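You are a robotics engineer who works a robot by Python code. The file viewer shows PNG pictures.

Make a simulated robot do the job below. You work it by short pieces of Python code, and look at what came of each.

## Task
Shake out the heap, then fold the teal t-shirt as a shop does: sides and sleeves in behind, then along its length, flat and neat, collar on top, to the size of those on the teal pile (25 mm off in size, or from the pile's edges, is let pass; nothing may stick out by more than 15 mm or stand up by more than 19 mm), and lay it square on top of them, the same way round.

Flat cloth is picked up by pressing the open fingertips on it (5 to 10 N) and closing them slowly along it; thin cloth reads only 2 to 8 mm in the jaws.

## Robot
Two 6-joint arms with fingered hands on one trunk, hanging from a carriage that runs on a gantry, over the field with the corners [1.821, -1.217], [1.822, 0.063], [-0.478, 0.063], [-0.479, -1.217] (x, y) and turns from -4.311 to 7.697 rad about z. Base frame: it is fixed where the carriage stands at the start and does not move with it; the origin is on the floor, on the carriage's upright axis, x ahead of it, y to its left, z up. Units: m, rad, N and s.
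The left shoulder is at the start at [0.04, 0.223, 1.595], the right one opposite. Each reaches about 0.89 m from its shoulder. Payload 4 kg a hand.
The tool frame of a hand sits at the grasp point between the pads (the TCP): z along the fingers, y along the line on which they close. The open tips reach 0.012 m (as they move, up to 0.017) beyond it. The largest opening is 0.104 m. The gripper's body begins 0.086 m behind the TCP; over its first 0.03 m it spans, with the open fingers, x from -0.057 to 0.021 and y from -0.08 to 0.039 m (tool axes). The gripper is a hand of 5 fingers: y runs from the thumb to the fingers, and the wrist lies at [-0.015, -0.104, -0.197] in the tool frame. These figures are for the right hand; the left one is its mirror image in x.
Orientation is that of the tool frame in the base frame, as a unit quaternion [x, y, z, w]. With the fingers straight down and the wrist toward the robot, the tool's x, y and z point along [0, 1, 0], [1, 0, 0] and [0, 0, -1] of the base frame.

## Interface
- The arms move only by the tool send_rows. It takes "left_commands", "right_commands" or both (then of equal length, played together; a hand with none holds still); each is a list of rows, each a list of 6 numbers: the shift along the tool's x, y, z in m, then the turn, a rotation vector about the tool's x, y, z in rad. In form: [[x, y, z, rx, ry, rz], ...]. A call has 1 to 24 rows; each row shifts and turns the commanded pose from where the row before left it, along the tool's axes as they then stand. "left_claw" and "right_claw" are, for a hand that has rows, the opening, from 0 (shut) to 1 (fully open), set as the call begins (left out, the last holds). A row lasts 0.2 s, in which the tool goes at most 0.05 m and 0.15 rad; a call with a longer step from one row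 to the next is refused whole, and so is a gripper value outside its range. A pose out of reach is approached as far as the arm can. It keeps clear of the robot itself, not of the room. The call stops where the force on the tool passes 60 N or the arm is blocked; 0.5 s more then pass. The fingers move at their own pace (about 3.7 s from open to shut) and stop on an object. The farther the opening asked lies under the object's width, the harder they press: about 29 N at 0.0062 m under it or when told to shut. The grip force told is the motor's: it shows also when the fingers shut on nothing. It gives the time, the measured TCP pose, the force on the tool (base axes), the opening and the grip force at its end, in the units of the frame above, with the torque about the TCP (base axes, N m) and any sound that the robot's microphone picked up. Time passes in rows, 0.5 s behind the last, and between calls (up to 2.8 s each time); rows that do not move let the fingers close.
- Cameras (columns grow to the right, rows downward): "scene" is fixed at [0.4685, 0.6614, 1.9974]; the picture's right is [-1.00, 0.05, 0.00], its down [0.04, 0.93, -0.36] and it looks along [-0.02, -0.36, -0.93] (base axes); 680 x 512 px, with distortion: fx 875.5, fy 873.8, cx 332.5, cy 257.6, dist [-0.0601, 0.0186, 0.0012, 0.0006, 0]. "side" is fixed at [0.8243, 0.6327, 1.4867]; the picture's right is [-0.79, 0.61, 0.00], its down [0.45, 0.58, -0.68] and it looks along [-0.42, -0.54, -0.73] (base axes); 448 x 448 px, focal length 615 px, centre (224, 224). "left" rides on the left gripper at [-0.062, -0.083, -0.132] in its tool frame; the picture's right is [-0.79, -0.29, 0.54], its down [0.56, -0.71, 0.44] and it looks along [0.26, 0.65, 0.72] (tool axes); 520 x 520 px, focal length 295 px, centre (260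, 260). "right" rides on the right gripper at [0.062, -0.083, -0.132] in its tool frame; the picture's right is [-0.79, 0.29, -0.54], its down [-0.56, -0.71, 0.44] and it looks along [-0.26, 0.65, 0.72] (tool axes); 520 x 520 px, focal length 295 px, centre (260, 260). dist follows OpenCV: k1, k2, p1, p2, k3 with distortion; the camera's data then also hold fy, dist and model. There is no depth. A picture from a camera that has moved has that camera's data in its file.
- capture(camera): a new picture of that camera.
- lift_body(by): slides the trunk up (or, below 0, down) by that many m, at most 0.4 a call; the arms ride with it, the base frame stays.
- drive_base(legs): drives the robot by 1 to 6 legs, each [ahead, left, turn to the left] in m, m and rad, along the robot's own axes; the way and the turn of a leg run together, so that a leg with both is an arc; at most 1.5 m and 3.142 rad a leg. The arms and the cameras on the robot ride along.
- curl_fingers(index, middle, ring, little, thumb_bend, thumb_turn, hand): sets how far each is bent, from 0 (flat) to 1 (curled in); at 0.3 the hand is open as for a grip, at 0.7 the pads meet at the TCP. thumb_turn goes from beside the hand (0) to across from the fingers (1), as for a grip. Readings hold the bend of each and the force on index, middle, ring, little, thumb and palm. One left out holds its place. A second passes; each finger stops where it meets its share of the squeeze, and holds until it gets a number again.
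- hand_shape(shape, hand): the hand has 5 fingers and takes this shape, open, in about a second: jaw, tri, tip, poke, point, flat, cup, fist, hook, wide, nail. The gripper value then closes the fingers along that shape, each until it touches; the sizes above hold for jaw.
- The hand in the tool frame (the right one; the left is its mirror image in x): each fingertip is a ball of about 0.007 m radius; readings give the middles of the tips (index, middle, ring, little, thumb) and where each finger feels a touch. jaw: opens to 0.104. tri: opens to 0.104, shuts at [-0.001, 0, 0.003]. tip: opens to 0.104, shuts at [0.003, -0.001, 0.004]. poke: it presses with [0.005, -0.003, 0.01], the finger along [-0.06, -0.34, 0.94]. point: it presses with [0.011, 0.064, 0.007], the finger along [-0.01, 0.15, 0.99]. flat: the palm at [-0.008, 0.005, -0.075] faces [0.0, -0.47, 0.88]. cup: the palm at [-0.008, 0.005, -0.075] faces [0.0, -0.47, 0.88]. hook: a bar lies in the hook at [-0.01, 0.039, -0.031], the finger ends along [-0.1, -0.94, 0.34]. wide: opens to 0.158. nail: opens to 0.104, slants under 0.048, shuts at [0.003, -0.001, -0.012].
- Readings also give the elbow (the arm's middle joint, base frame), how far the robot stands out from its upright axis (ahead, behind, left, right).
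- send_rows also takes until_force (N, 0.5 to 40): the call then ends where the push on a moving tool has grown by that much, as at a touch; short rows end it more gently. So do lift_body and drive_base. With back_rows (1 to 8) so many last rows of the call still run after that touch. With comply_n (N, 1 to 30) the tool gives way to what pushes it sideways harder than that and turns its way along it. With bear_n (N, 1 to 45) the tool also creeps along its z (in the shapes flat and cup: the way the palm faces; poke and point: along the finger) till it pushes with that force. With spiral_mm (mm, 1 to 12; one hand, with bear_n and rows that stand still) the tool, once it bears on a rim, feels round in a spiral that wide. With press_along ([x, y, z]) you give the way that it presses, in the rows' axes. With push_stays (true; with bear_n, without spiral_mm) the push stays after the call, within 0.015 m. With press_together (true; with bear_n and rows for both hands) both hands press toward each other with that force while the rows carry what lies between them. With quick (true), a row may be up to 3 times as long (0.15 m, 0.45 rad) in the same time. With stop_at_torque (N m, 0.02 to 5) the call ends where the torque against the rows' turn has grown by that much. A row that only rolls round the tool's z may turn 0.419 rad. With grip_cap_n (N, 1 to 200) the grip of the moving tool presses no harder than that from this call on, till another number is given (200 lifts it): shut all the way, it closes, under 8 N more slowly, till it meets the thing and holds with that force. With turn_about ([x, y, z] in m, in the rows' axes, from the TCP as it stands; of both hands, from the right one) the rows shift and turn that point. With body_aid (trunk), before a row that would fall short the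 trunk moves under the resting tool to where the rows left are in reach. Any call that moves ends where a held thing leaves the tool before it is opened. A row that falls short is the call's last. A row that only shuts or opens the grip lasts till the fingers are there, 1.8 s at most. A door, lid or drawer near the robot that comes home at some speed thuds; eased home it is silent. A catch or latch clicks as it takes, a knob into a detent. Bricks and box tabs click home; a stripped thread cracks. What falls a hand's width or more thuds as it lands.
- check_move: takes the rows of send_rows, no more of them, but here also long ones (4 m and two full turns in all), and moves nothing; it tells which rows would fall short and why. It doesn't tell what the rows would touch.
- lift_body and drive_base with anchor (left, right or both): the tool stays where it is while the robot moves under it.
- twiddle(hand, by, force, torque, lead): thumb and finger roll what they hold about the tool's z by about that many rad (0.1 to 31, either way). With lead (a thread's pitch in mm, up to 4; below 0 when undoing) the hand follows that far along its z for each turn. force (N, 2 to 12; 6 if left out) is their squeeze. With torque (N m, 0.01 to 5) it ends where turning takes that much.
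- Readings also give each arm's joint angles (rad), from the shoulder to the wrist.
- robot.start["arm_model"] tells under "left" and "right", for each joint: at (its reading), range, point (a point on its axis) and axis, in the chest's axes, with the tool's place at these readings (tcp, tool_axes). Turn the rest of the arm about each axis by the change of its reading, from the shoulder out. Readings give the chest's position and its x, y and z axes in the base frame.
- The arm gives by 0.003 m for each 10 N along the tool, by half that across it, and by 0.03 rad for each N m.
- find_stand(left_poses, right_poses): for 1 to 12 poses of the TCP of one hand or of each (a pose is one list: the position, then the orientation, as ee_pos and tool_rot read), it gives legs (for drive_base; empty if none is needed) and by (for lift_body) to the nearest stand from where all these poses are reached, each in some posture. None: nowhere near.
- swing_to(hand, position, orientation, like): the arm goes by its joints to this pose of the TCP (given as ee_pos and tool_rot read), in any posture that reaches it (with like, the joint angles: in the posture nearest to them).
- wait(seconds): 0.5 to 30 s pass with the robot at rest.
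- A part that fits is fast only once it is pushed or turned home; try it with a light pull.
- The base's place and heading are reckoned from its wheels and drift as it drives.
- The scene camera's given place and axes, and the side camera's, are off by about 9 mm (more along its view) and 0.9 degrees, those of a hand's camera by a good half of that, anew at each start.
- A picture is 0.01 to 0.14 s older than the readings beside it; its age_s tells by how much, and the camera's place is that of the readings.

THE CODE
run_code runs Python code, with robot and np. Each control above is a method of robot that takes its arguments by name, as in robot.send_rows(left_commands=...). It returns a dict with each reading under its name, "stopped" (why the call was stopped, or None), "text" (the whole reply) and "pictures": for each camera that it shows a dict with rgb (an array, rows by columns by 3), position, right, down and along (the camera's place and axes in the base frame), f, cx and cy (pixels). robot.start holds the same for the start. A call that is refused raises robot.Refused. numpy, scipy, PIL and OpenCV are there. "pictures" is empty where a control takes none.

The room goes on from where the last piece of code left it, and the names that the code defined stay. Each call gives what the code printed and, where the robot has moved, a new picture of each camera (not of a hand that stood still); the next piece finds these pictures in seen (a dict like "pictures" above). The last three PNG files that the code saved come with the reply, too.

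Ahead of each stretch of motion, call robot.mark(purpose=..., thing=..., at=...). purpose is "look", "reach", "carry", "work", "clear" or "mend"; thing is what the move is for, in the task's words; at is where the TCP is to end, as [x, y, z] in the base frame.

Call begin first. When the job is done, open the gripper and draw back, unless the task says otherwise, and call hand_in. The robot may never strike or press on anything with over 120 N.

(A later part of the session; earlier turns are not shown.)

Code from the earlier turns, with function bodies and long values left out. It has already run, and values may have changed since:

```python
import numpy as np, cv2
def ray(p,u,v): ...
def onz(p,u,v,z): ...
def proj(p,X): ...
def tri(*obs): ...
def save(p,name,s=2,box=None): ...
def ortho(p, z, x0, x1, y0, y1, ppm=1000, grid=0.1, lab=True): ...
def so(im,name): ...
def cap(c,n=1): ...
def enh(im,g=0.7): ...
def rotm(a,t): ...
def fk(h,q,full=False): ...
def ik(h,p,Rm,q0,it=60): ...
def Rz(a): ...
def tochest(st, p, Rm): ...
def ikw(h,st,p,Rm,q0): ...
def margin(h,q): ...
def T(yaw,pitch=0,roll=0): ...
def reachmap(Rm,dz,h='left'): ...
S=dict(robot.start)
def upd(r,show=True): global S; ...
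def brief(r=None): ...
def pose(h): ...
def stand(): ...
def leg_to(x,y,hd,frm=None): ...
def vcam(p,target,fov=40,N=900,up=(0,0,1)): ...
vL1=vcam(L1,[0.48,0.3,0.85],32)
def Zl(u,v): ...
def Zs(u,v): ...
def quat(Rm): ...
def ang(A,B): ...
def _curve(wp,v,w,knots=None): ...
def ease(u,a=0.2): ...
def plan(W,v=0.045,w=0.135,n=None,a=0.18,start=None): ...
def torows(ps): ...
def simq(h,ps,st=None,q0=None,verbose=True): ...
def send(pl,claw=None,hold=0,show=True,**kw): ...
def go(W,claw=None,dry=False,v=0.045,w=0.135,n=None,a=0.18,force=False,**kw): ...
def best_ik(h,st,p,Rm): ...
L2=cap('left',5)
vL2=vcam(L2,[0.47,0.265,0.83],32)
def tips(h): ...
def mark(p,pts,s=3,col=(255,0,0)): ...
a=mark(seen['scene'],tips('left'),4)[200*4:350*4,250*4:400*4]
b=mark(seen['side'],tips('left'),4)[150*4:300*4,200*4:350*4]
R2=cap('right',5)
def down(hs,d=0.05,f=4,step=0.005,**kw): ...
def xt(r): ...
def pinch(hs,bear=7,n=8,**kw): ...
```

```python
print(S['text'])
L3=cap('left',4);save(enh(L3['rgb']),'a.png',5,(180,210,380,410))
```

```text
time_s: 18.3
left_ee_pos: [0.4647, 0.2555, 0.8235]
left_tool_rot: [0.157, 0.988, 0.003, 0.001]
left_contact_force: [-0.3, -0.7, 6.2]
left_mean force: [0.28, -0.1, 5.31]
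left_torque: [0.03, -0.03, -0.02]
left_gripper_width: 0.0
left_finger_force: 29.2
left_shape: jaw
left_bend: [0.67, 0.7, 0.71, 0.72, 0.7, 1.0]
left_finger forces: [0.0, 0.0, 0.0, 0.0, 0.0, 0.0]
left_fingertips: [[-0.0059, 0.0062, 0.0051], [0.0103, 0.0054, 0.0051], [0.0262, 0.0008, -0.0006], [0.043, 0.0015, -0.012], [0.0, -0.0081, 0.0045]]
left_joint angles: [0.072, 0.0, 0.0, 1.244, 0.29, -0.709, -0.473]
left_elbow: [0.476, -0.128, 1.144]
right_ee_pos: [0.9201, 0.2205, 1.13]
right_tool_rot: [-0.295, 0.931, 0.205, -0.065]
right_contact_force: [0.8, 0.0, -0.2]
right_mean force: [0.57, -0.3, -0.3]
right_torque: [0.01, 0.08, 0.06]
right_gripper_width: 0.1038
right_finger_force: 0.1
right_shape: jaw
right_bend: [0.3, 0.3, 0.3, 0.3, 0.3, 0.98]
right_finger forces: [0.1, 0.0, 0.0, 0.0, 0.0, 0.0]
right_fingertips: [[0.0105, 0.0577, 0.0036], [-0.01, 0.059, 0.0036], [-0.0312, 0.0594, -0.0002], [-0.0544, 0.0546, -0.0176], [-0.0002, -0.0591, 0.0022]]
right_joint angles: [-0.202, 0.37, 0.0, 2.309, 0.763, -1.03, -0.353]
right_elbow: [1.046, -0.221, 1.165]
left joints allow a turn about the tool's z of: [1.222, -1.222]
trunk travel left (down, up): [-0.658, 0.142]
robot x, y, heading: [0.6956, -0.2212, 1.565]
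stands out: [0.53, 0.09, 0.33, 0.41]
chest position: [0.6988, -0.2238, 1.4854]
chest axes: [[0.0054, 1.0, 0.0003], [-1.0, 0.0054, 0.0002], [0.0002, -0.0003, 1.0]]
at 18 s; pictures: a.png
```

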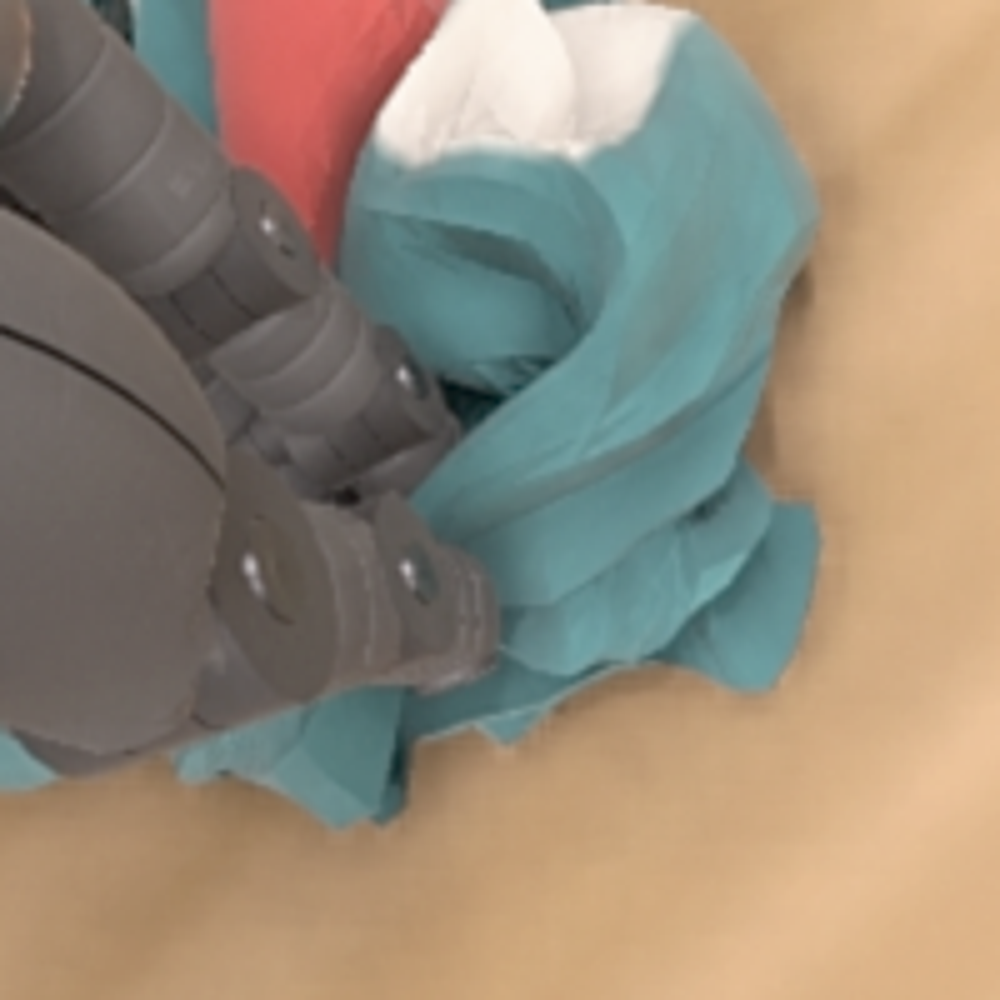

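```python
for p,Rm in [([0.55,0.33,1.72],T(55,70)),([0.60,0.33,1.72],T(45,70)),([0.6,0.33,1.72],T(45,60)),([0.6,0.36,1.75],T(55,75))]:
    print(p,best_ik('left',stand(),p,Rm))
robot.mark(purpose='work',thing='lift the heap to shake it out',at=[0.58,0.35,1.74])
go({'left':[([0.468,0.262,0.90],T(72)),([0.49,0.31,1.12],T(68,18))]},v=0.035)
```

```text
[0.55, 0.33, 1.72] [array([ 1.1481,  0.074 ,  0.    ,  2.1545,  0.6397, -1.3842,  0.1264])]
[0.6, 0.33, 1.72] [array([ 1.1558, -0.0012,  0.    ,  2.0949,  0.7584, -1.3528,  0.0782])]
[0.6, 0.33, 1.72] [array([ 1.268 ,  0.0068,  0.    ,  2.0213,  0.7785, -1.552 ,  0.1057])]
[0.6, 0.36, 1.75] [array([ 1.2025, -0.1509,  0.    ,  2.0126,  0.4707, -1.2802, -0.0141])]
left rows 10 err 0.0001 margin 0.39 maxdq 0.13 q_end [ 0.1   0.01  0.    2.06  0.33 -1.25 -0.32]
  >> ["left joints allow a turn about the tool's z of: [1.571, -0.349]"]
t 20.9 stopped None base [0.6956, -0.2212, 1.565] chest z 1.4853
  left [0.4899, 0.3101, 1.1173] F [0.3, 0.1, -0.9] w 0.0 ff 29.0 q [0.101, 0.007, 0.0, 2.051, 0.325, -1.25, -0.33]
  right [0.9202, 0.2202, 1.1299] F [0.5, -0.4, -0.6] w 0.1038 ff 0.1 q [-0.202, 0.37, 0.0, 2.309, 0.763, -1.03, -0.353]
at 21 s; pictures: scene, left, side
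```

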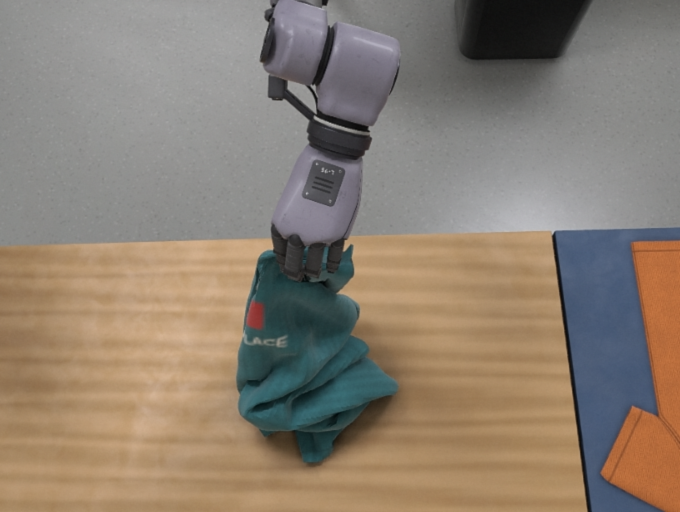

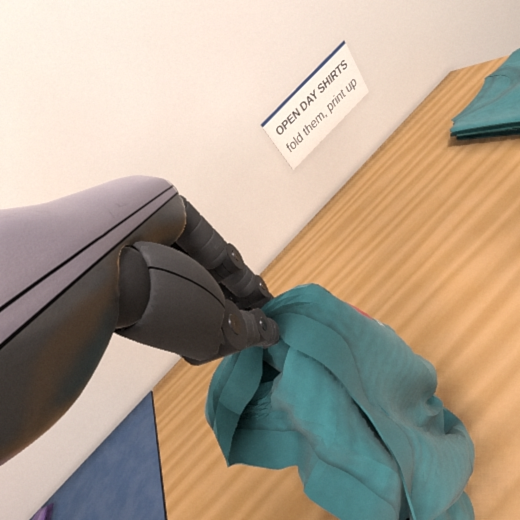

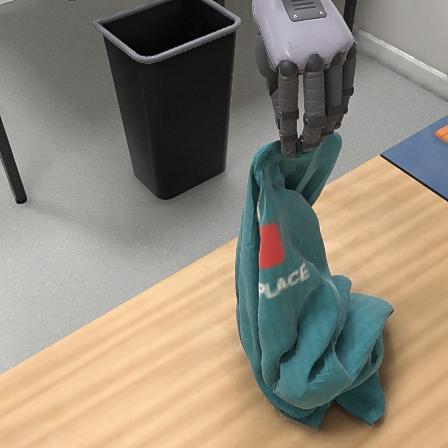

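```python
go({'left':[([0.53,0.34,1.38],T(62,42)),([0.56,0.34,1.66],T(55,62))]},v=0.045)
def shake(hs,d,k=3,**kw):
    a={}
    for h in hs:
        p,Rm=pose(h);dd=Rm.T@np.array(d,float);up=[float(x) for x in np.r_[dd,0,0,0]];dn=[float(x) for x in np.r_[-dd,0,0,0]];z=[0.]*6
        a[h+'_commands']=[up,z,dn,z]*k
    r=upd(robot.send_rows(**a,quick=True,**kw));xt(r);return r
A1={c:cap(c) for c in('scene','side','left','right')}
save(A1['right'],'a.png',1.5);save(A1['side'],'b.png',1.5)
```

```text
left rows 14 err 0.0001 margin 0.18 maxdq 0.11 q_end [ 1.07  0.03  0.    2.18  0.63 -1.49  0.08]
  >> ["left joints allow a turn about the tool's z of: [1.571, -1.047]"]
t 25.7 stopped None base [0.6956, -0.2212, 1.565] chest z 1.4853
  left [0.5568, 0.3408, 1.6595] F [1.2, 0.5, -2.1] w 0.0 ff 29.7 q [1.065, 0.049, 0.0, 2.18, 0.634, -1.485, 0.086]
  right [0.9203, 0.22, 1.1298] F [0.2, -0.4, -0.8] w 0.1038 ff 0.2 q [-0.202, 0.37, 0.0, 2.309, 0.763, -1.03, -0.353]
at 28 s; pictures: scene, left, side, a.png, b.png
```

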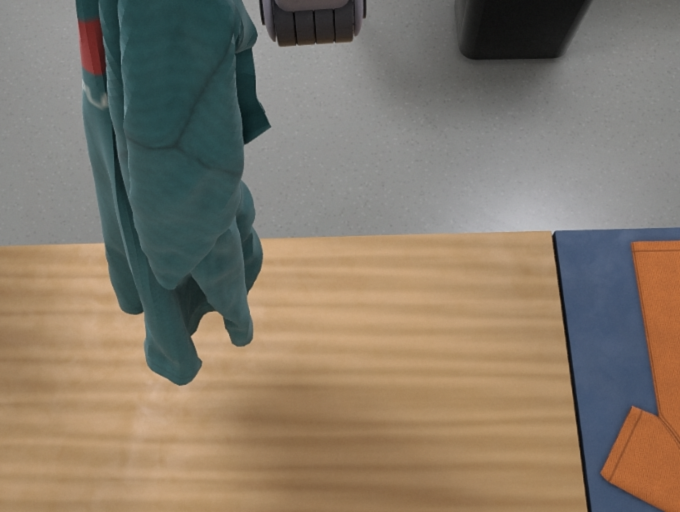

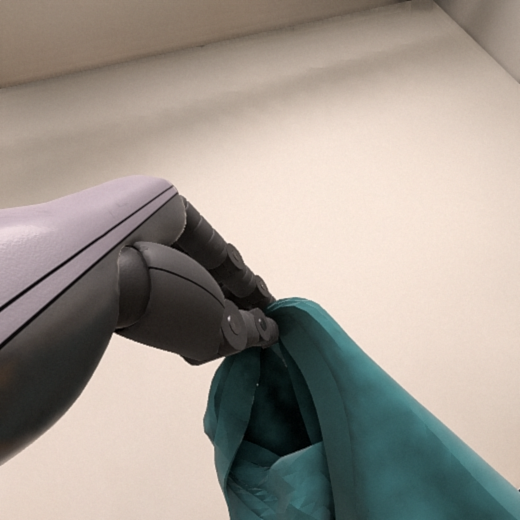

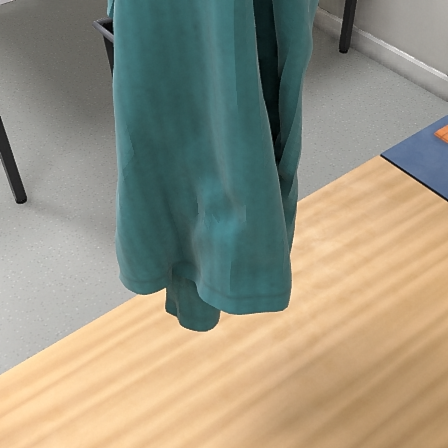

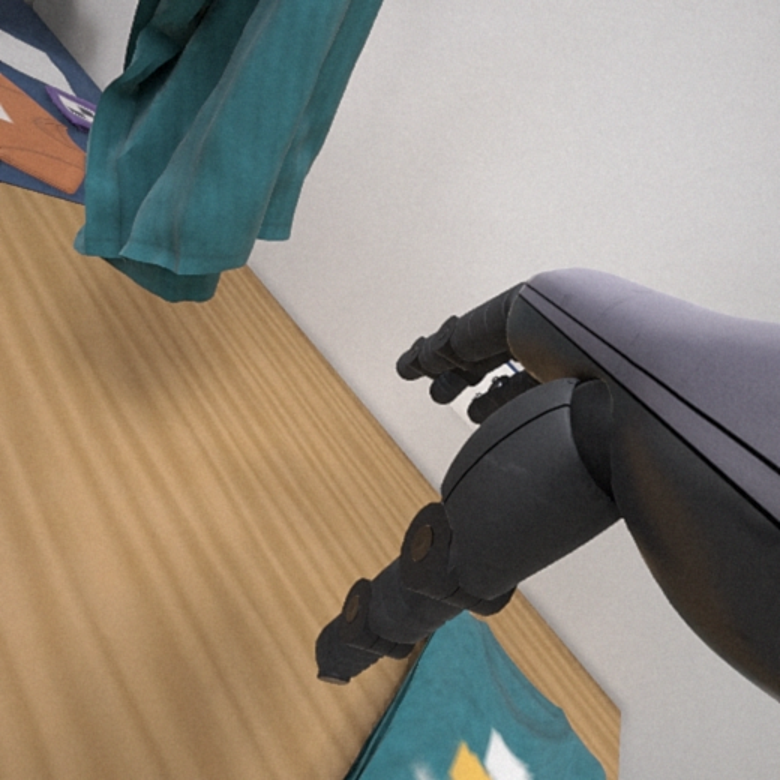

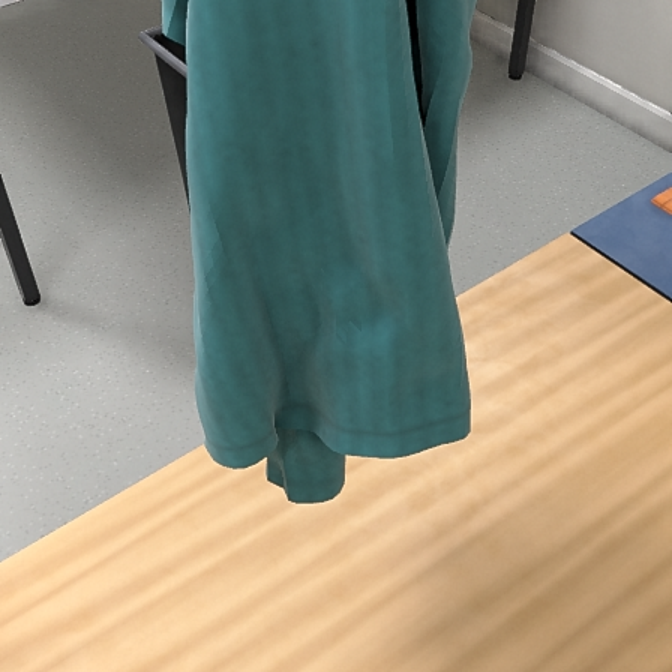

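```python
robot.mark(purpose='work',thing='shake out the teal t-shirt',at=[0.557,0.341,1.66])
shake(['left'],[0.02,0.05,-0.10],3)
r=upd(robot.wait(seconds=2.0))
A1={c:cap(c) for c in('scene','side','left','right')}
save(A1['scene'],'a.png',1.5);save(A1['side'],'b.png',1.5)
```

```text
t 31.1 stopped None base [0.6956, -0.2212, 1.565] chest z 1.4853
  left [0.5565, 0.3407, 1.6599] F [0.9, 0.2, -2.0] w 0.0 ff 29.0 q [1.063, 0.051, 0.0, 2.18, 0.635, -1.48, 0.087]
  right [0.9203, 0.2202, 1.13] F [0.4, -0.4, -0.4] w 0.1038 ff 0.0 q [-0.202, 0.37, 0.0, 2.309, 0.763, -1.03, -0.353]
t 33.4 stopped None base [0.6956, -0.2212, 1.565] chest z 1.4853
  left [0.5566, 0.3407, 1.6595] F [1.2, 0.4, -2.1] w 0.0 ff 28.8 q [1.061, 0.051, 0.0, 2.18, 0.635, -1.478, 0.087]
  right [0.9204, 0.22, 1.1299] F [0.2, -0.4, -0.6] w 0.1038 ff 0.0 q [-0.202, 0.37, 0.0, 2.309, 0.763, -1.03, -0.353]
at 35 s; pictures: scene, side, a.png, b.png
```

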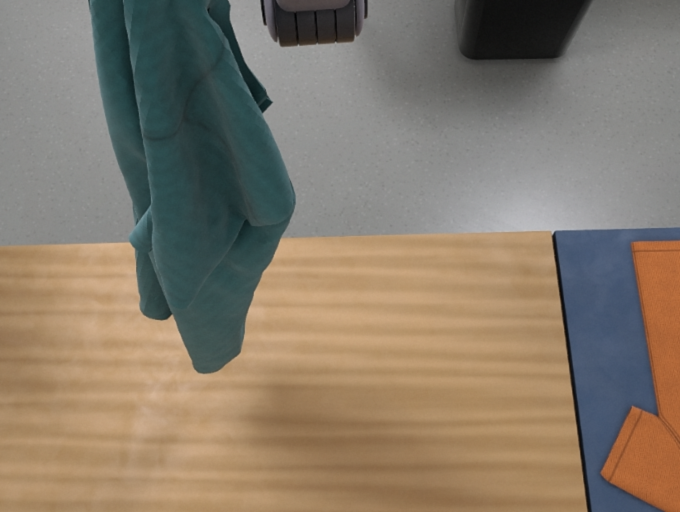

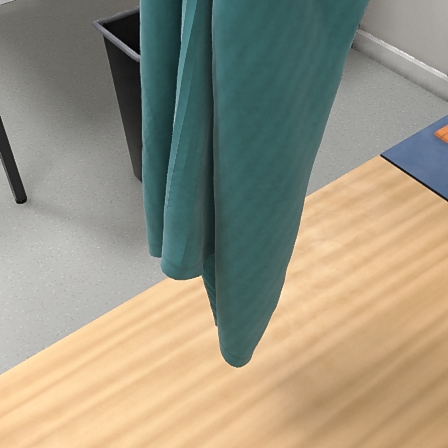

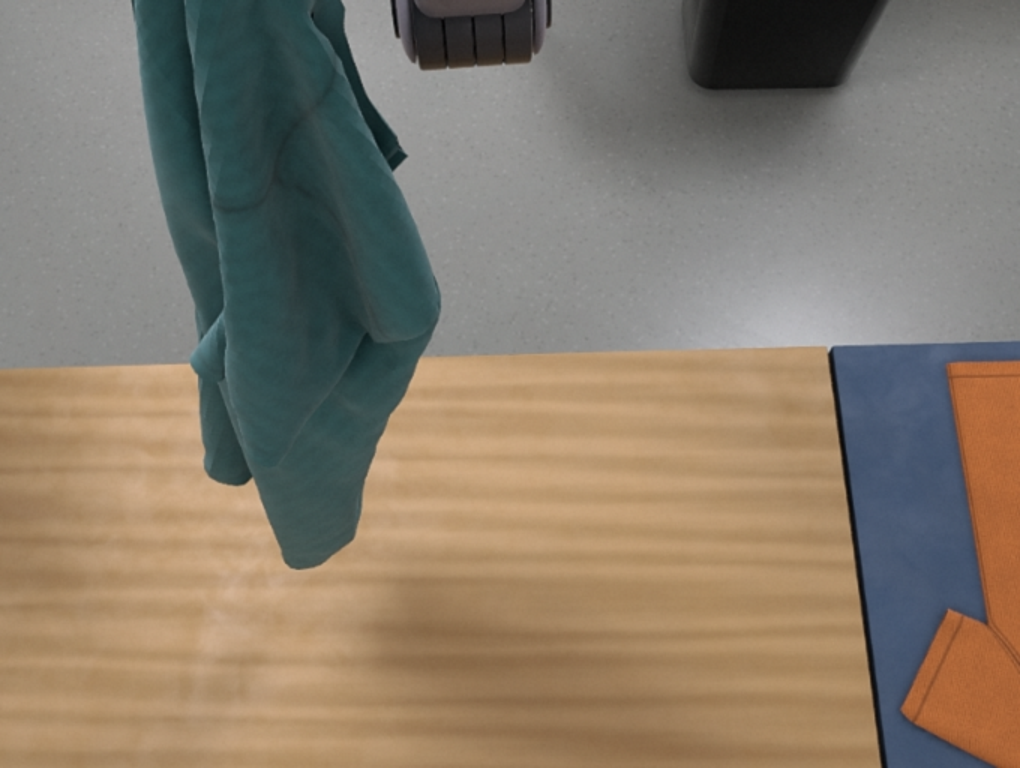

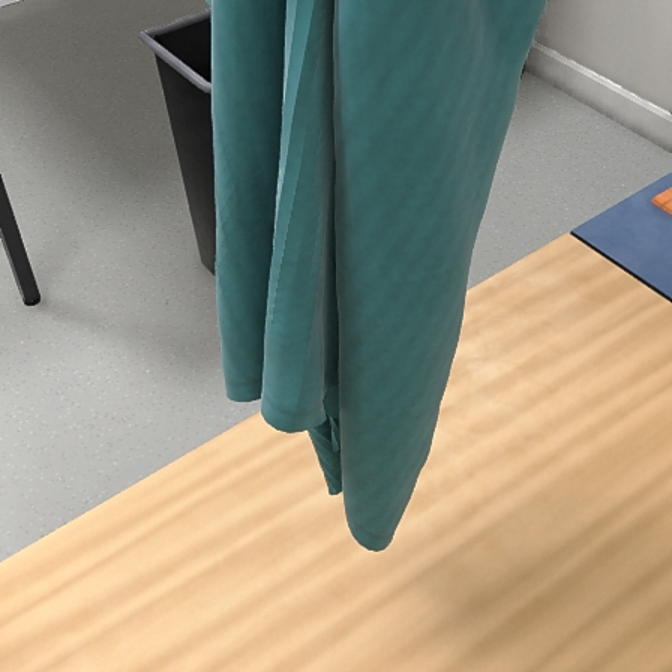

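```python
for p,Rm in [([0.85,0.18,1.45],T(148,53)),([0.85,0.25,1.45],T(155,53)),([0.82,0.3,1.45],T(160,53)),([0.80,0.33,1.45],T(165,53)),([0.58,0.42,1.45],T(170,53)),([0.58,0.42,1.45],T(190,53)),([0.58,0.26,1.45],T(150,53)),([0.58,0.26,1.45],T(120,53))]:
    print(p,[q.round(2) for q in best_ik('right',stand(),p,Rm)])
for y in (55,30,10,-10,-30):
    print(y,[q.round(2) for q in best_ik('left',stand(),[0.6,0.30,1.66],T(y,62))])
A1={c:cap(c) for c in('scene','side','left','right')}
save(A1['right'],'a.png',1.5);save(A1['left'],'b.png',1.5)
```

```text
[0.85, 0.18, 1.45] [array([ 0.21,  0.99,  0.  ,  2.23, -1.23,  0.64,  2.56])]
[0.85, 0.25, 1.45] [array([ 0.45,  0.74,  0.  ,  2.31,  1.7 , -0.93, -0.27]), array([ 0.5 ,  0.59,  0.  ,  1.9 , -1.34,  1.1 ,  2.46]), array([-0.45,  2.4 ,  0.  ,  2.31,  1.44,  0.93,  0.27])]
[0.82, 0.3, 1.45] [array([ 0.63,  0.42,  0.  ,  2.09,  1.61, -1.23, -0.37]), array([ 0.66,  0.36,  0.  ,  1.67, -1.45,  1.29,  2.36])]
[0.8, 0.33, 1.45] [array([ 0.73,  0.29,  0.  ,  1.91,  1.62, -1.35, -0.48]), array([ 0.77,  0.26,  0.  ,  1.48, -1.48,  1.4 ,  2.26])]
[0.58, 0.42, 1.45] [array([ 1.02, -0.3 ,  0.  ,  1.31,  1.16, -1.37, -0.79]), array([ 1.06, -0.22,  0.  ,  0.86, -1.8 ,  1.27,  1.95])]
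[0.58, 0.42, 1.45] []
[0.58, 0.26, 1.45] []
[0.58, 0.26, 1.45] []
55 [array([ 1.08, -0.21,  0.  ,  2.29,  0.43, -1.67,  0.01])]
30 [array([ 1.06,  0.23,  0.  ,  2.12,  1.22, -1.33,  0.08]), array([ 1.09,  0.33,  0.  ,  1.7 , -1.71,  1.21,  2.84])]
10 [array([ 1.13,  0.32,  0.  ,  1.82,  1.73, -1.3 , -0.18]), array([ 1.17,  0.25,  0.  ,  1.39, -1.39,  1.38,  2.56])]
-10 [array([ 1.27,  0.27,  0.  ,  1.44,  2.05, -1.53, -0.41]), array([ 1.31,  0.16,  0.  ,  1.02, -1.21,  1.66,  2.37])]
-30 [array([ 1.47,  0.18,  0.  ,  0.95,  2.23, -1.86, -0.57]), array([ 1.52,  0.06,  0.  ,  0.51, -1.13,  2.  ,  2.18])]
at 36 s; pictures: a.png, b.png
```

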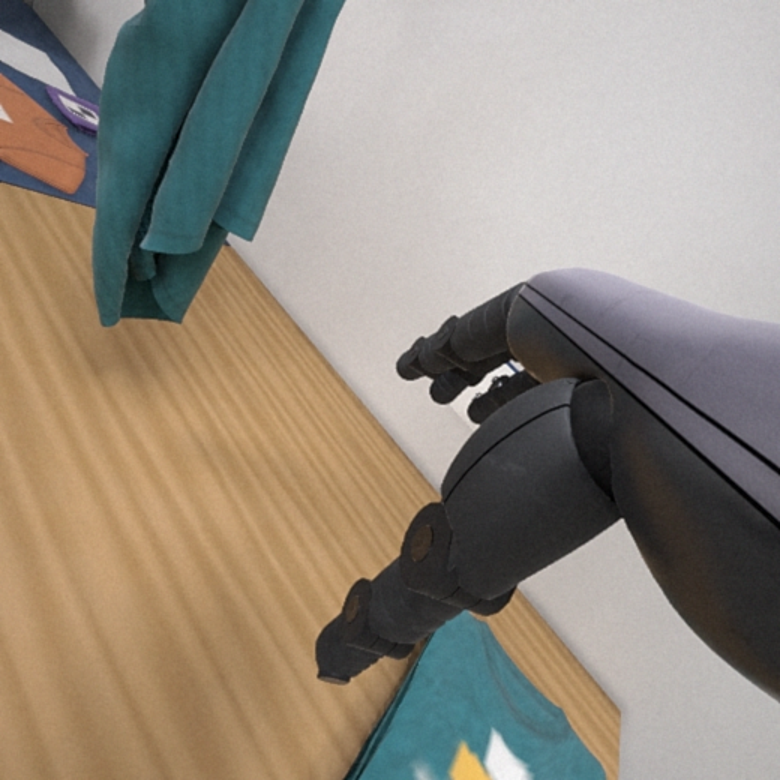

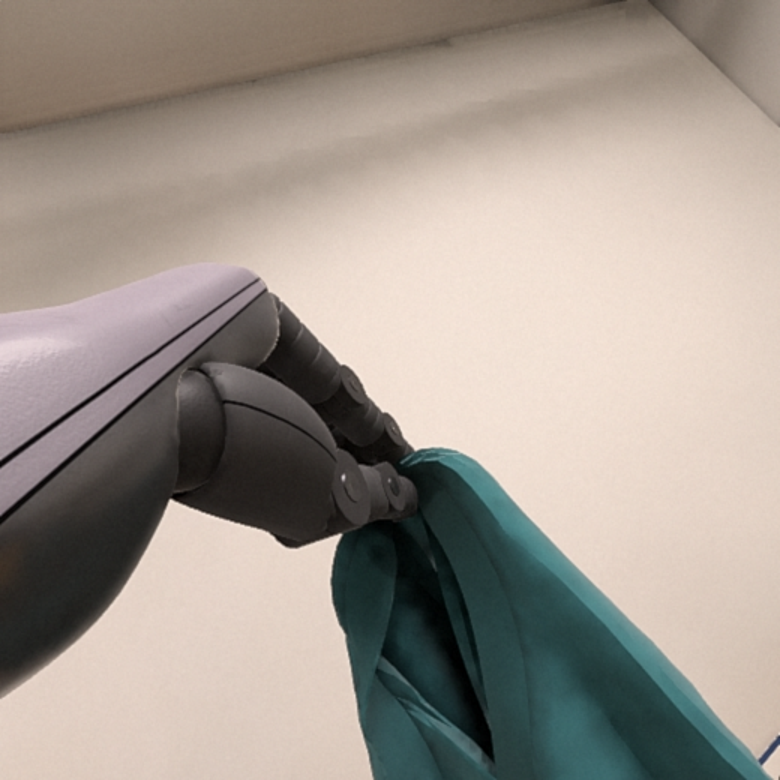

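```python
def Tz(z,y):
    z=np.array(z,float);z/=np.linalg.norm(z);y=np.array(y,float);y-=z*(y@z);y/=np.linalg.norm(y);return np.stack([np.cross(y,z),y,z],1)
for p,Rm in [([0.72,0.3,1.45],Tz([-1,0,0],[0,1,0])),([0.72,0.3,1.45],Tz([-1,0.3,-0.3],[0,1,0])),([0.92,0.3,1.42],Tz([-1,0.0,-0.2],[0,1,0])),([0.92,0.3,1.42],Tz([-1,0.2,-0.3],[0,1,0.3]))]:
    print(p,[q.round(2) for q in best_ik('right',stand(),p,Rm)])
W={'left':[([0.64,0.30,1.66],T(-2,62))],'right':[([0.93,0.30,1.40],Tz([-1,0.15,-0.25],[0,1,0.2]))]}
pl=go(W,dry=True,v=0.03,w=0.08)
```

```text
[0.72, 0.3, 1.45] [array([ 0.46, -0.23,  0.  ,  2.25,  0.81, -1.43,  1.12])]
[0.72, 0.3, 1.45] []
[0.92, 0.3, 1.42] [array([ 0.37,  0.84,  0.  ,  2.13,  1.61, -0.92,  1.07])]
[0.92, 0.3, 1.42] [array([ 0.25,  0.84,  0.  ,  2.23,  1.38, -0.69,  0.92])]
left rows 18 err 0.0002 margin 0.33 maxdq 0.10 q_end [ 1.2   0.19  0.    1.64  1.83 -1.42 -0.3 ]
right rows 18 err 0.0002 margin 0.20 maxdq 0.11 q_end [ 0.21  0.89  0.    2.19  1.51 -0.66  0.9 ]
at 36 s; pictures: none, as the robot has not moved
```

```python
robot.mark(purpose='reach',thing='shoulder of the teal t-shirt',at=[0.93,0.30,1.40])
send(pl,claw={'right':0.7})
r=upd(robot.wait(seconds=1.5),False)
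A2={c:cap(c) for c in('scene','side','left','right')}
vR=vcam(A2['right'],[0.64,0.30,1.40],75,1000);so(enh(vR['rgb'],0.6),'a.png')
```

```text
>> ["left joints allow a turn about the tool's z of: [0.873, -1.396]", "right joints allow a turn about the tool's z of: [1.571, -2.269]"]
t 40.3 stopped None base [0.6956, -0.2212, 1.565] chest z 1.4853
  left [0.6402, 0.2996, 1.6599] F [0.2, -0.1, -1.2] w 0.0 ff 28.8 q [1.201, 0.188, 0.0, 1.642, 1.834, -1.414, -0.304]
  right [0.9296, 0.3002, 1.3997] F [1.3, -0.9, -2.7] w 0.0736 ff 0.0 q [0.215, 0.888, 0.0, 2.187, 1.513, -0.661, 0.901]
at 42 s; pictures: scene, right, left, side, a.png
```

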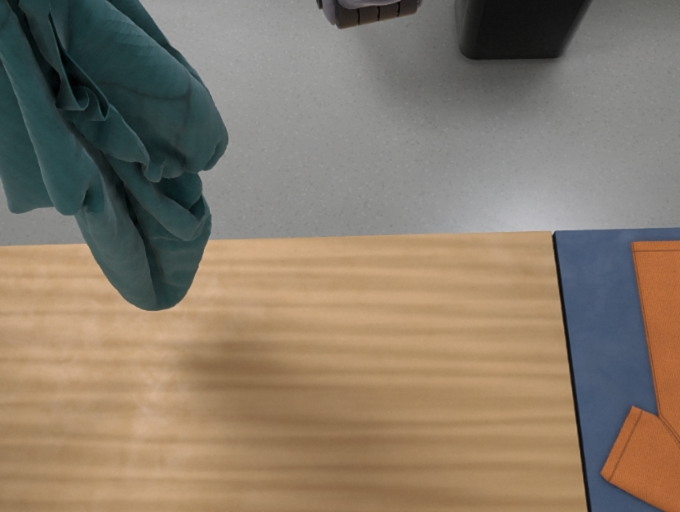

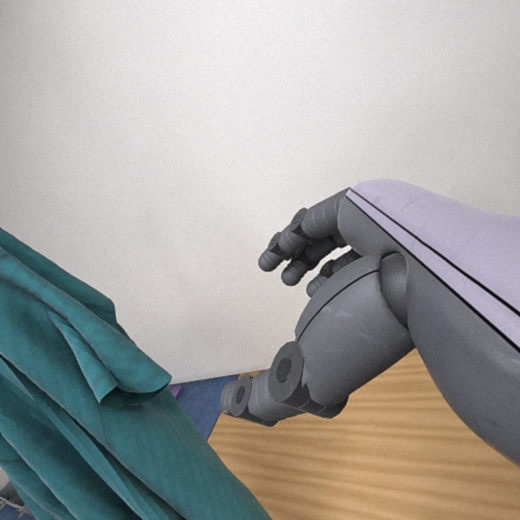

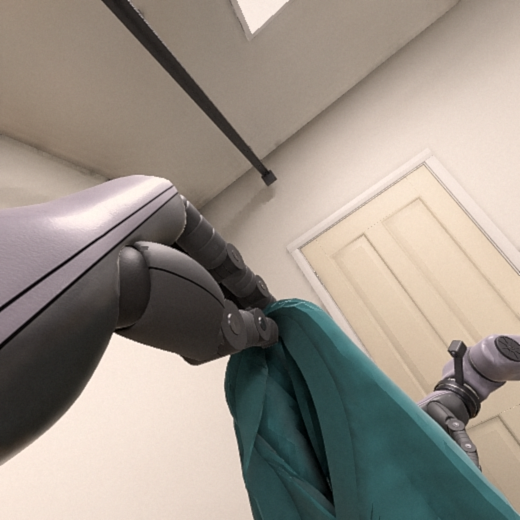

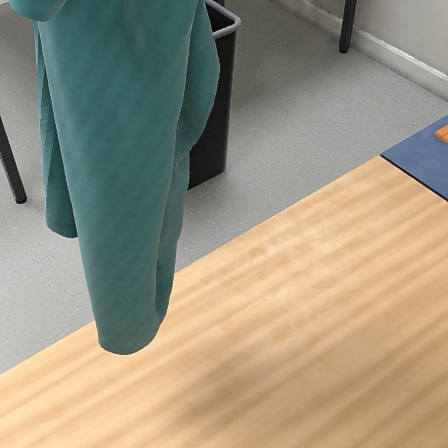

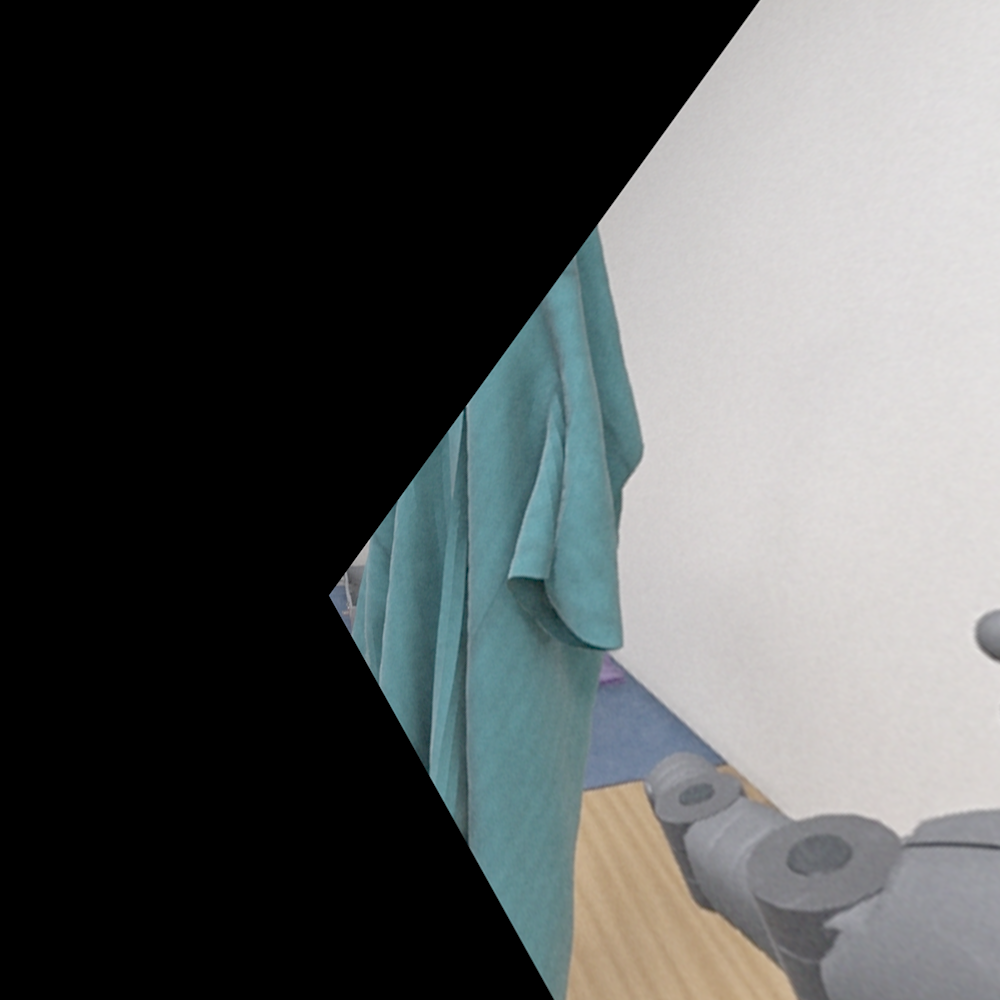

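```python
A2={c:cap(c) for c in('scene','side','left','right')}
save(enh(A2['scene']['rgb'],0.5),'a.png',3.3,(0,0,300,330))
save(enh(A1['scene']['rgb'],0.5),'b.png',2.7,(50,0,350,400))
save(enh(A2['right']['rgb'],0.5),'c.png',3.3,(0,200,300,520))
print(proj(A2['scene'],[[0.64,0.30,z] for z in (1.6,1.5,1.4,1.3,1.2,1.1,1.0)]))
```

```text
[[  8.0439 -62.5478]
 [ 57.3901  38.918 ]
 [ 93.9544 113.7476]
 [122.0805 171.0816]
 [144.3558 216.3426]
 [162.4159 252.9425]
 [177.3437 283.1288]]
at 42 s; pictures: a.png, b.png, c.png
```

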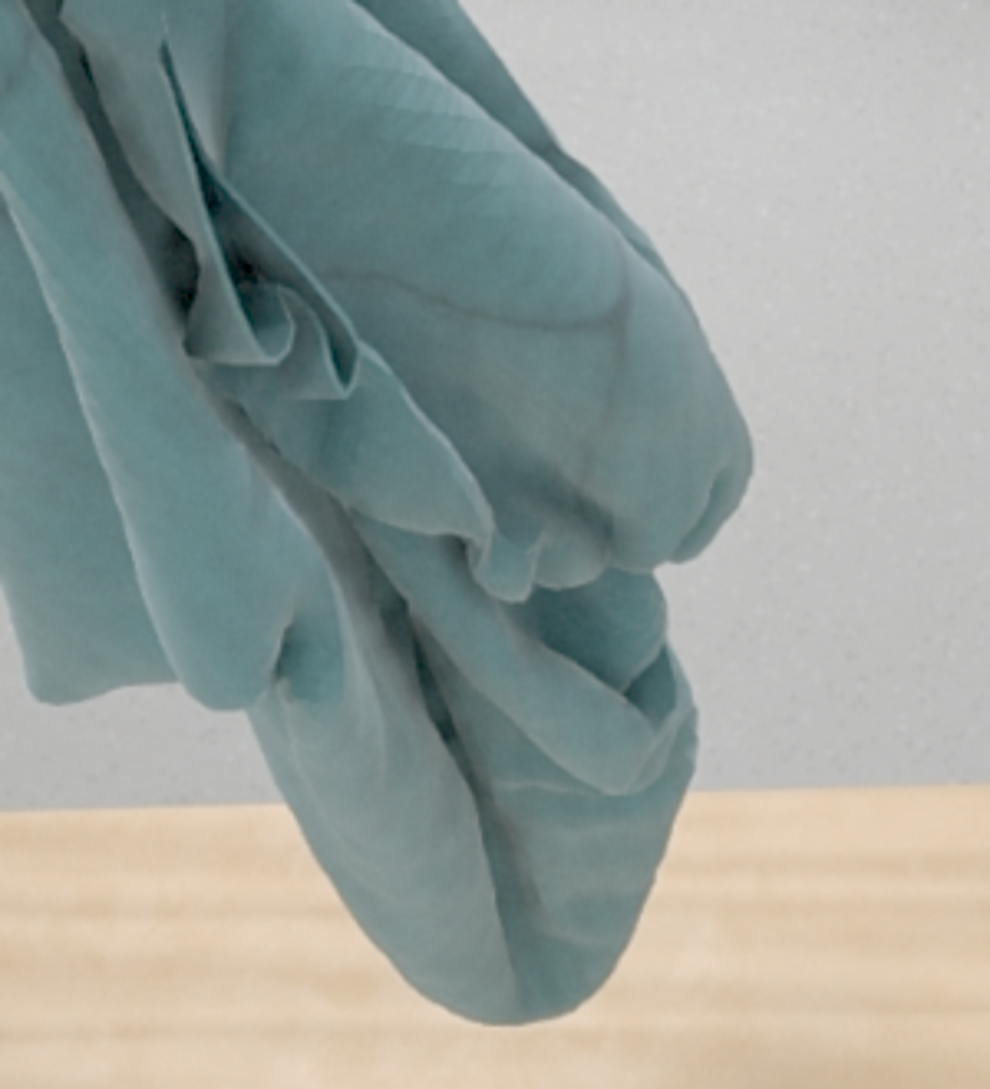

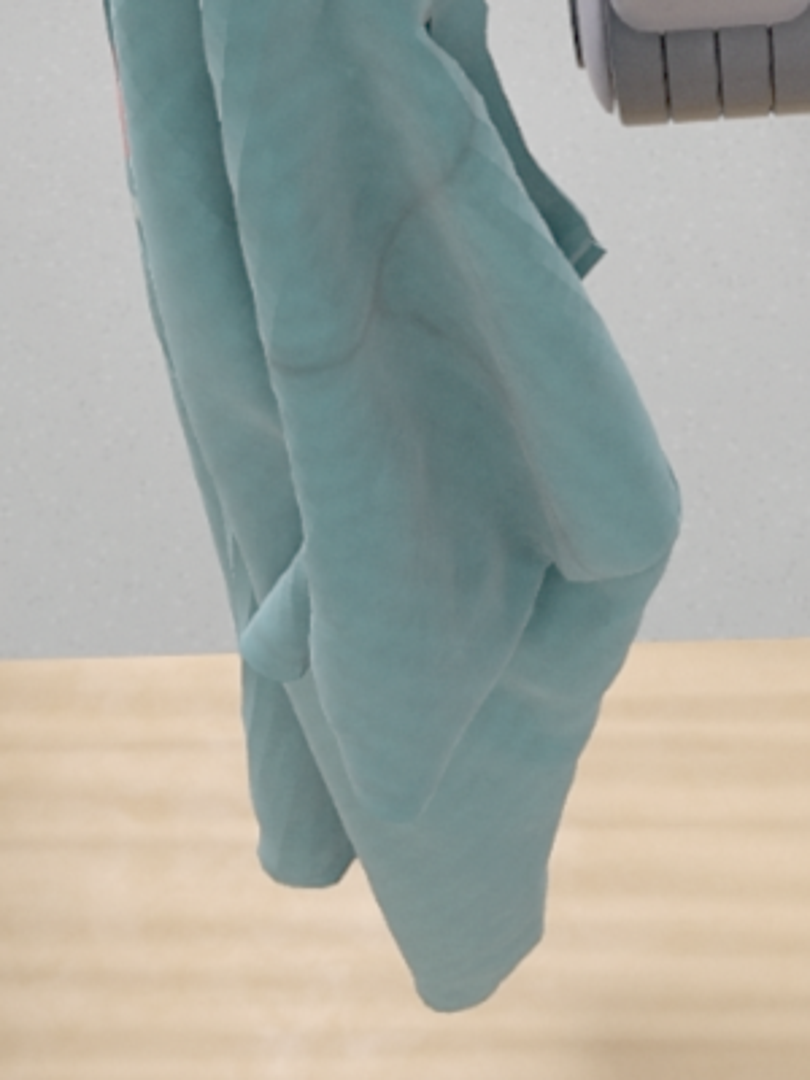

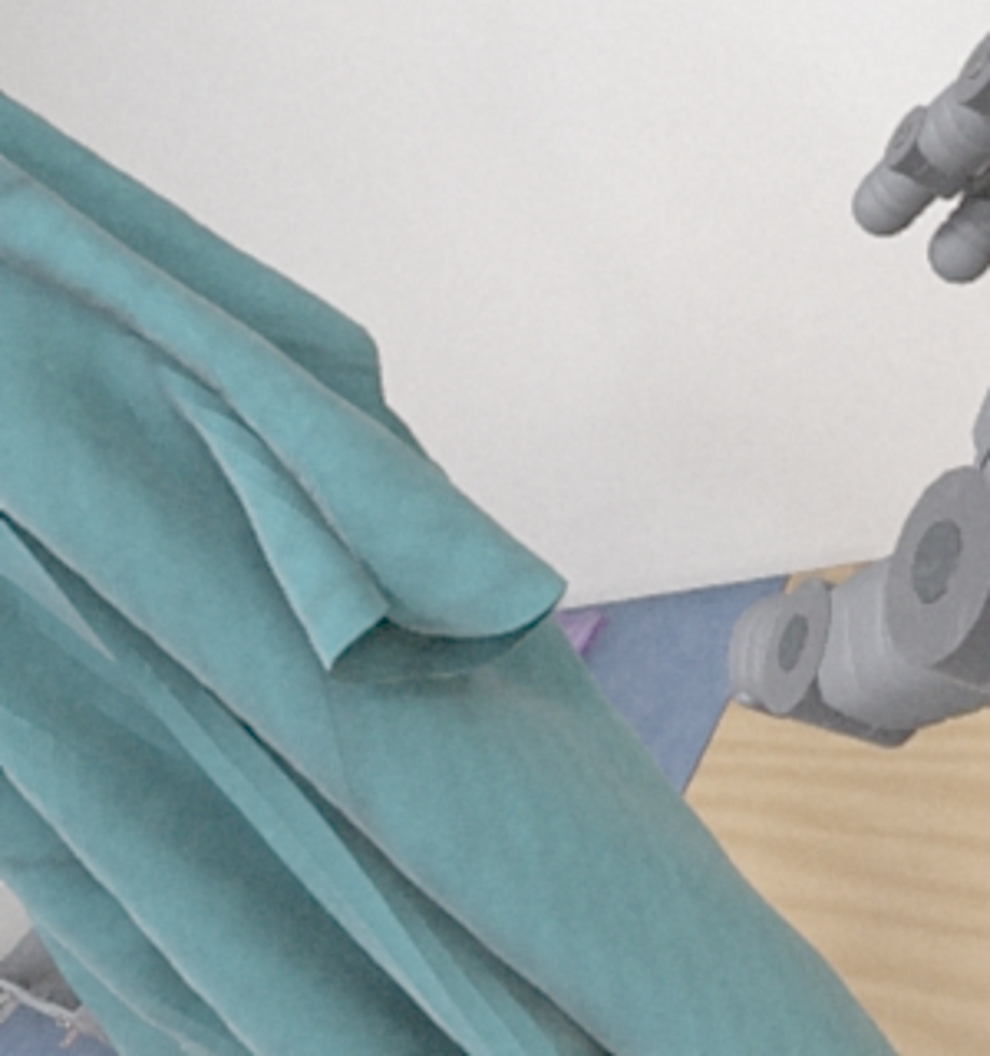

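```python
print(tri((A2['right'],6,257),(A2['scene'],3,26)))
print(tri((A2['right'],171,377),(A2['scene'],71,214)))
print(tri((A2['right'],171,377),(A2['side'],45,20)))
print(tri((A2['right'],101,403),(A2['scene'],12,211)))
for p,Rm in [([0.80,0.33,1.50],Tz([-1,-0.1,0],[0,1,0])),([0.70,0.34,1.50],Tz([-1,-0.3,0],[0,1,0])),([0.70,0.34,1.50],Tz([-1,-0.5,0],[0,1,0])),([0.70,0.34,1.50],Tz([-1,-0.3,0.2],[0,1,0]))]:
    print(p,[q.round(2) for q in best_ik('right',stand(),p,Rm)])
```

```text
(array([0.6625, 0.3276, 1.539 ]), [0.0093, 0.0093])
(array([0.6828, 0.356 , 1.3154]), [0.0096, 0.0096])
(array([0.7195, 0.3476, 1.3284]), [0.0006, 0.0006])
(array([0.7068, 0.3224, 1.3529]), [0.0361, 0.0361])
[0.8, 0.33, 1.5] [array([ 0.65,  0.24,  0.  ,  2.08,  1.26, -1.26,  1.26])]
[0.7, 0.34, 1.5] [array([ 0.75, -0.09,  0.  ,  1.89,  1.18, -1.44,  1.09])]
[0.7, 0.34, 1.5] [array([ 0.83, -0.03,  0.  ,  1.73,  1.39, -1.48,  1.  ])]
[0.7, 0.34, 1.5] [array([ 0.67, -0.09,  0.  ,  1.9 ,  1.28, -1.25,  1.06])]
at 42 s; pictures: none, as the robot has not moved
```

```python
RG=Tz([-1,-0.3,0],[0,1,0])
robot.mark(purpose='reach',thing='shoulder of the teal t-shirt',at=[0.785,0.365,1.53])
go({'right':[([0.785,0.365,1.53],RG)]},claw={'right':0.6},v=0.035)
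A3={c:cap(c) for c in('scene','right')}
vR=vcam(A3['right'],[0.66,0.32,1.52],55,1000);so(enh(vR['rgb'],0.55),'a.png')
```

```text
right rows 7 err 0.0001 margin 0.33 maxdq 0.19 q_end [ 0.87  0.19  0.    1.76  1.45 -1.37  1.09]
  >> ["right joints allow a turn about the tool's z of: [0.873, -1.92]"]
t 44.1 stopped None base [0.6956, -0.2212, 1.565] chest z 1.4853
  left [0.6406, 0.3005, 1.6603] F [0.3, 0.0, -1.4] w 0.0 ff 28.8 q [1.204, 0.187, 0.0, 1.641, 1.833, -1.414, -0.304]
  right [0.7847, 0.3656, 1.5302] F [1.4, -1.1, -2.9] w 0.0622 ff 0.0 q [0.867, 0.19, 0.0, 1.761, 1.452, -1.363, 1.089]
at 44 s; pictures: scene, right, side, a.png
```

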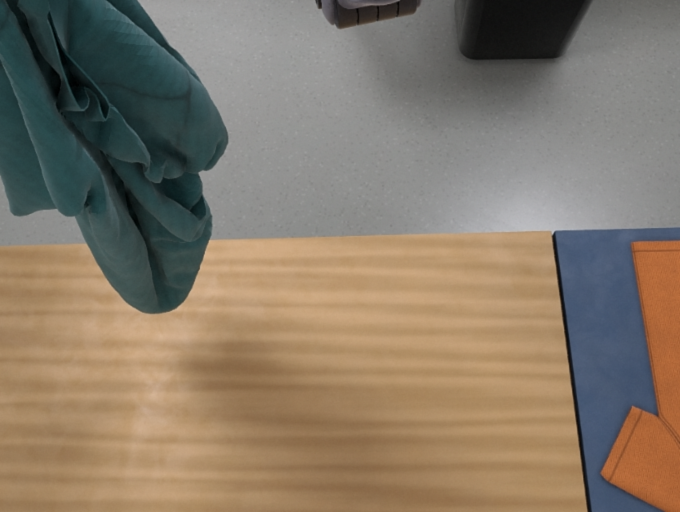

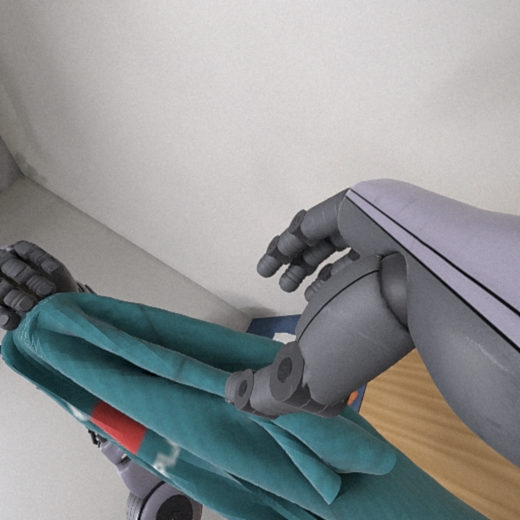

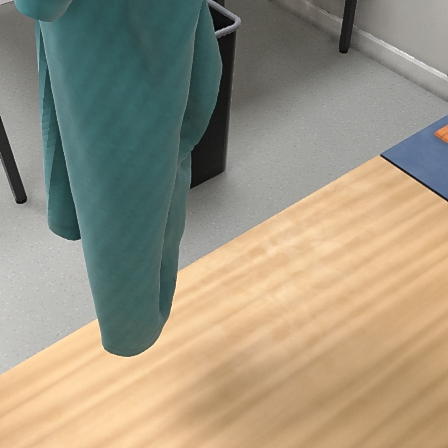

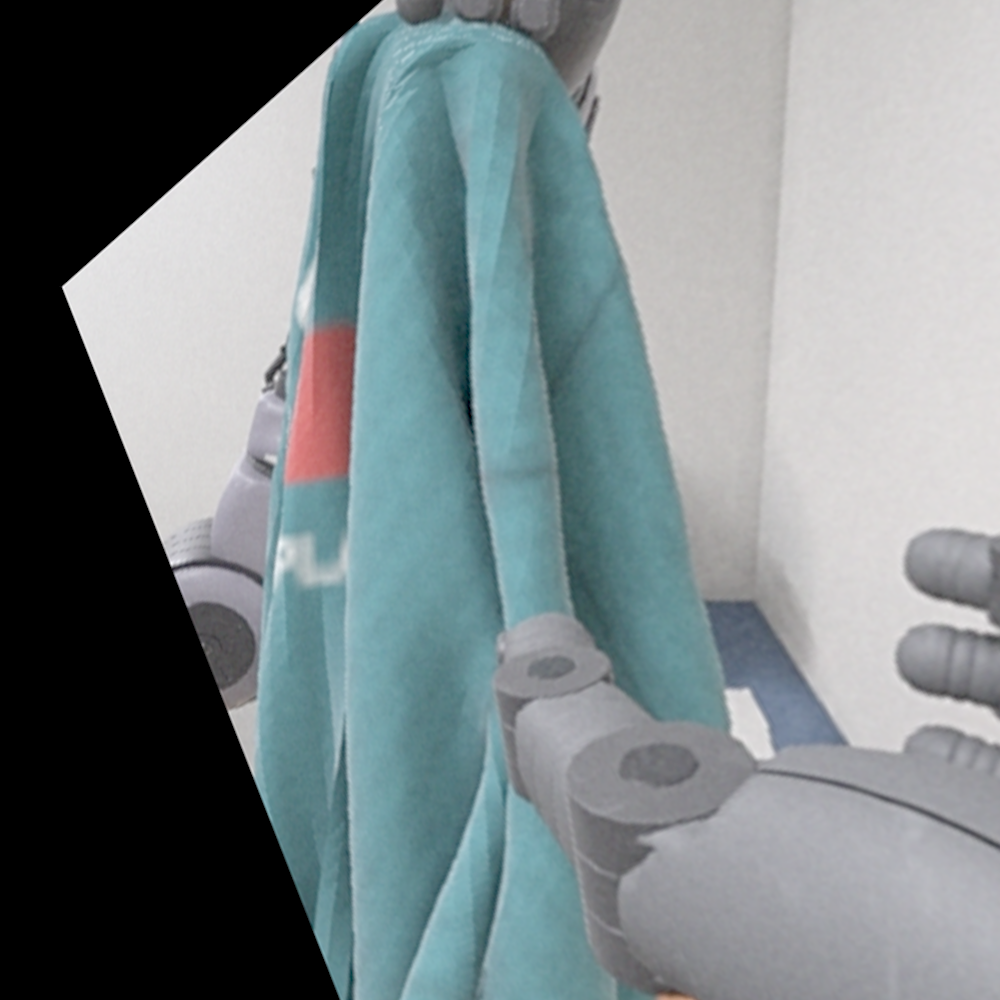

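```python
print(tri((A2['right'],4,256),(vR,520,470)))
print(tri((A2['right'],4,256),(vR,520,470),(A3['scene'],3,26)))
print('cuff',tri((A2['right'],171,377),(A3['right'],396,462)))
print('cuff2',tri((A2['right'],101,403),(A3['right'],331,504)))
print('fork',tri((A2['right'],47,309),(vR,492,740)))
save(enh(A3['right']['rgb'],0.5),'a.png',5,(30,280,250,430))
save(enh(A2['right']['rgb'],0.5),'b.png',8,(0,215,110,325))
save(enh(A3['scene']['rgb'],0.5),'c.png',8,(0,0,120,125))
print(proj(vR,tips('right')),pose('right')[0],vR['position'])
```

```text
(array([0.6829, 0.3266, 1.5335]), [0.0011, 0.0011])
(array([0.666 , 0.3252, 1.5352]), [0.0082, 0.0046, 0.0102])
cuff (array([0.7252, 0.3429, 1.3318]), [0.0021, 0.0021])
cuff2 (array([0.6998, 0.2885, 1.365 ]), [0.0001, 0.0001])
fork (array([0.7031, 0.3162, 1.467 ]), [0.0032, 0.0032])
[[938.0699 553.0711]
 [926.1099 650.006 ]
 [934.5543 748.5417]
 [943.6973 886.8604]
 [530.9998 643.8189]] [0.7847 0.3656 1.5302] [0.9364 0.3249 1.5912]
at 44 s; pictures: a.png, b.png, c.png
```

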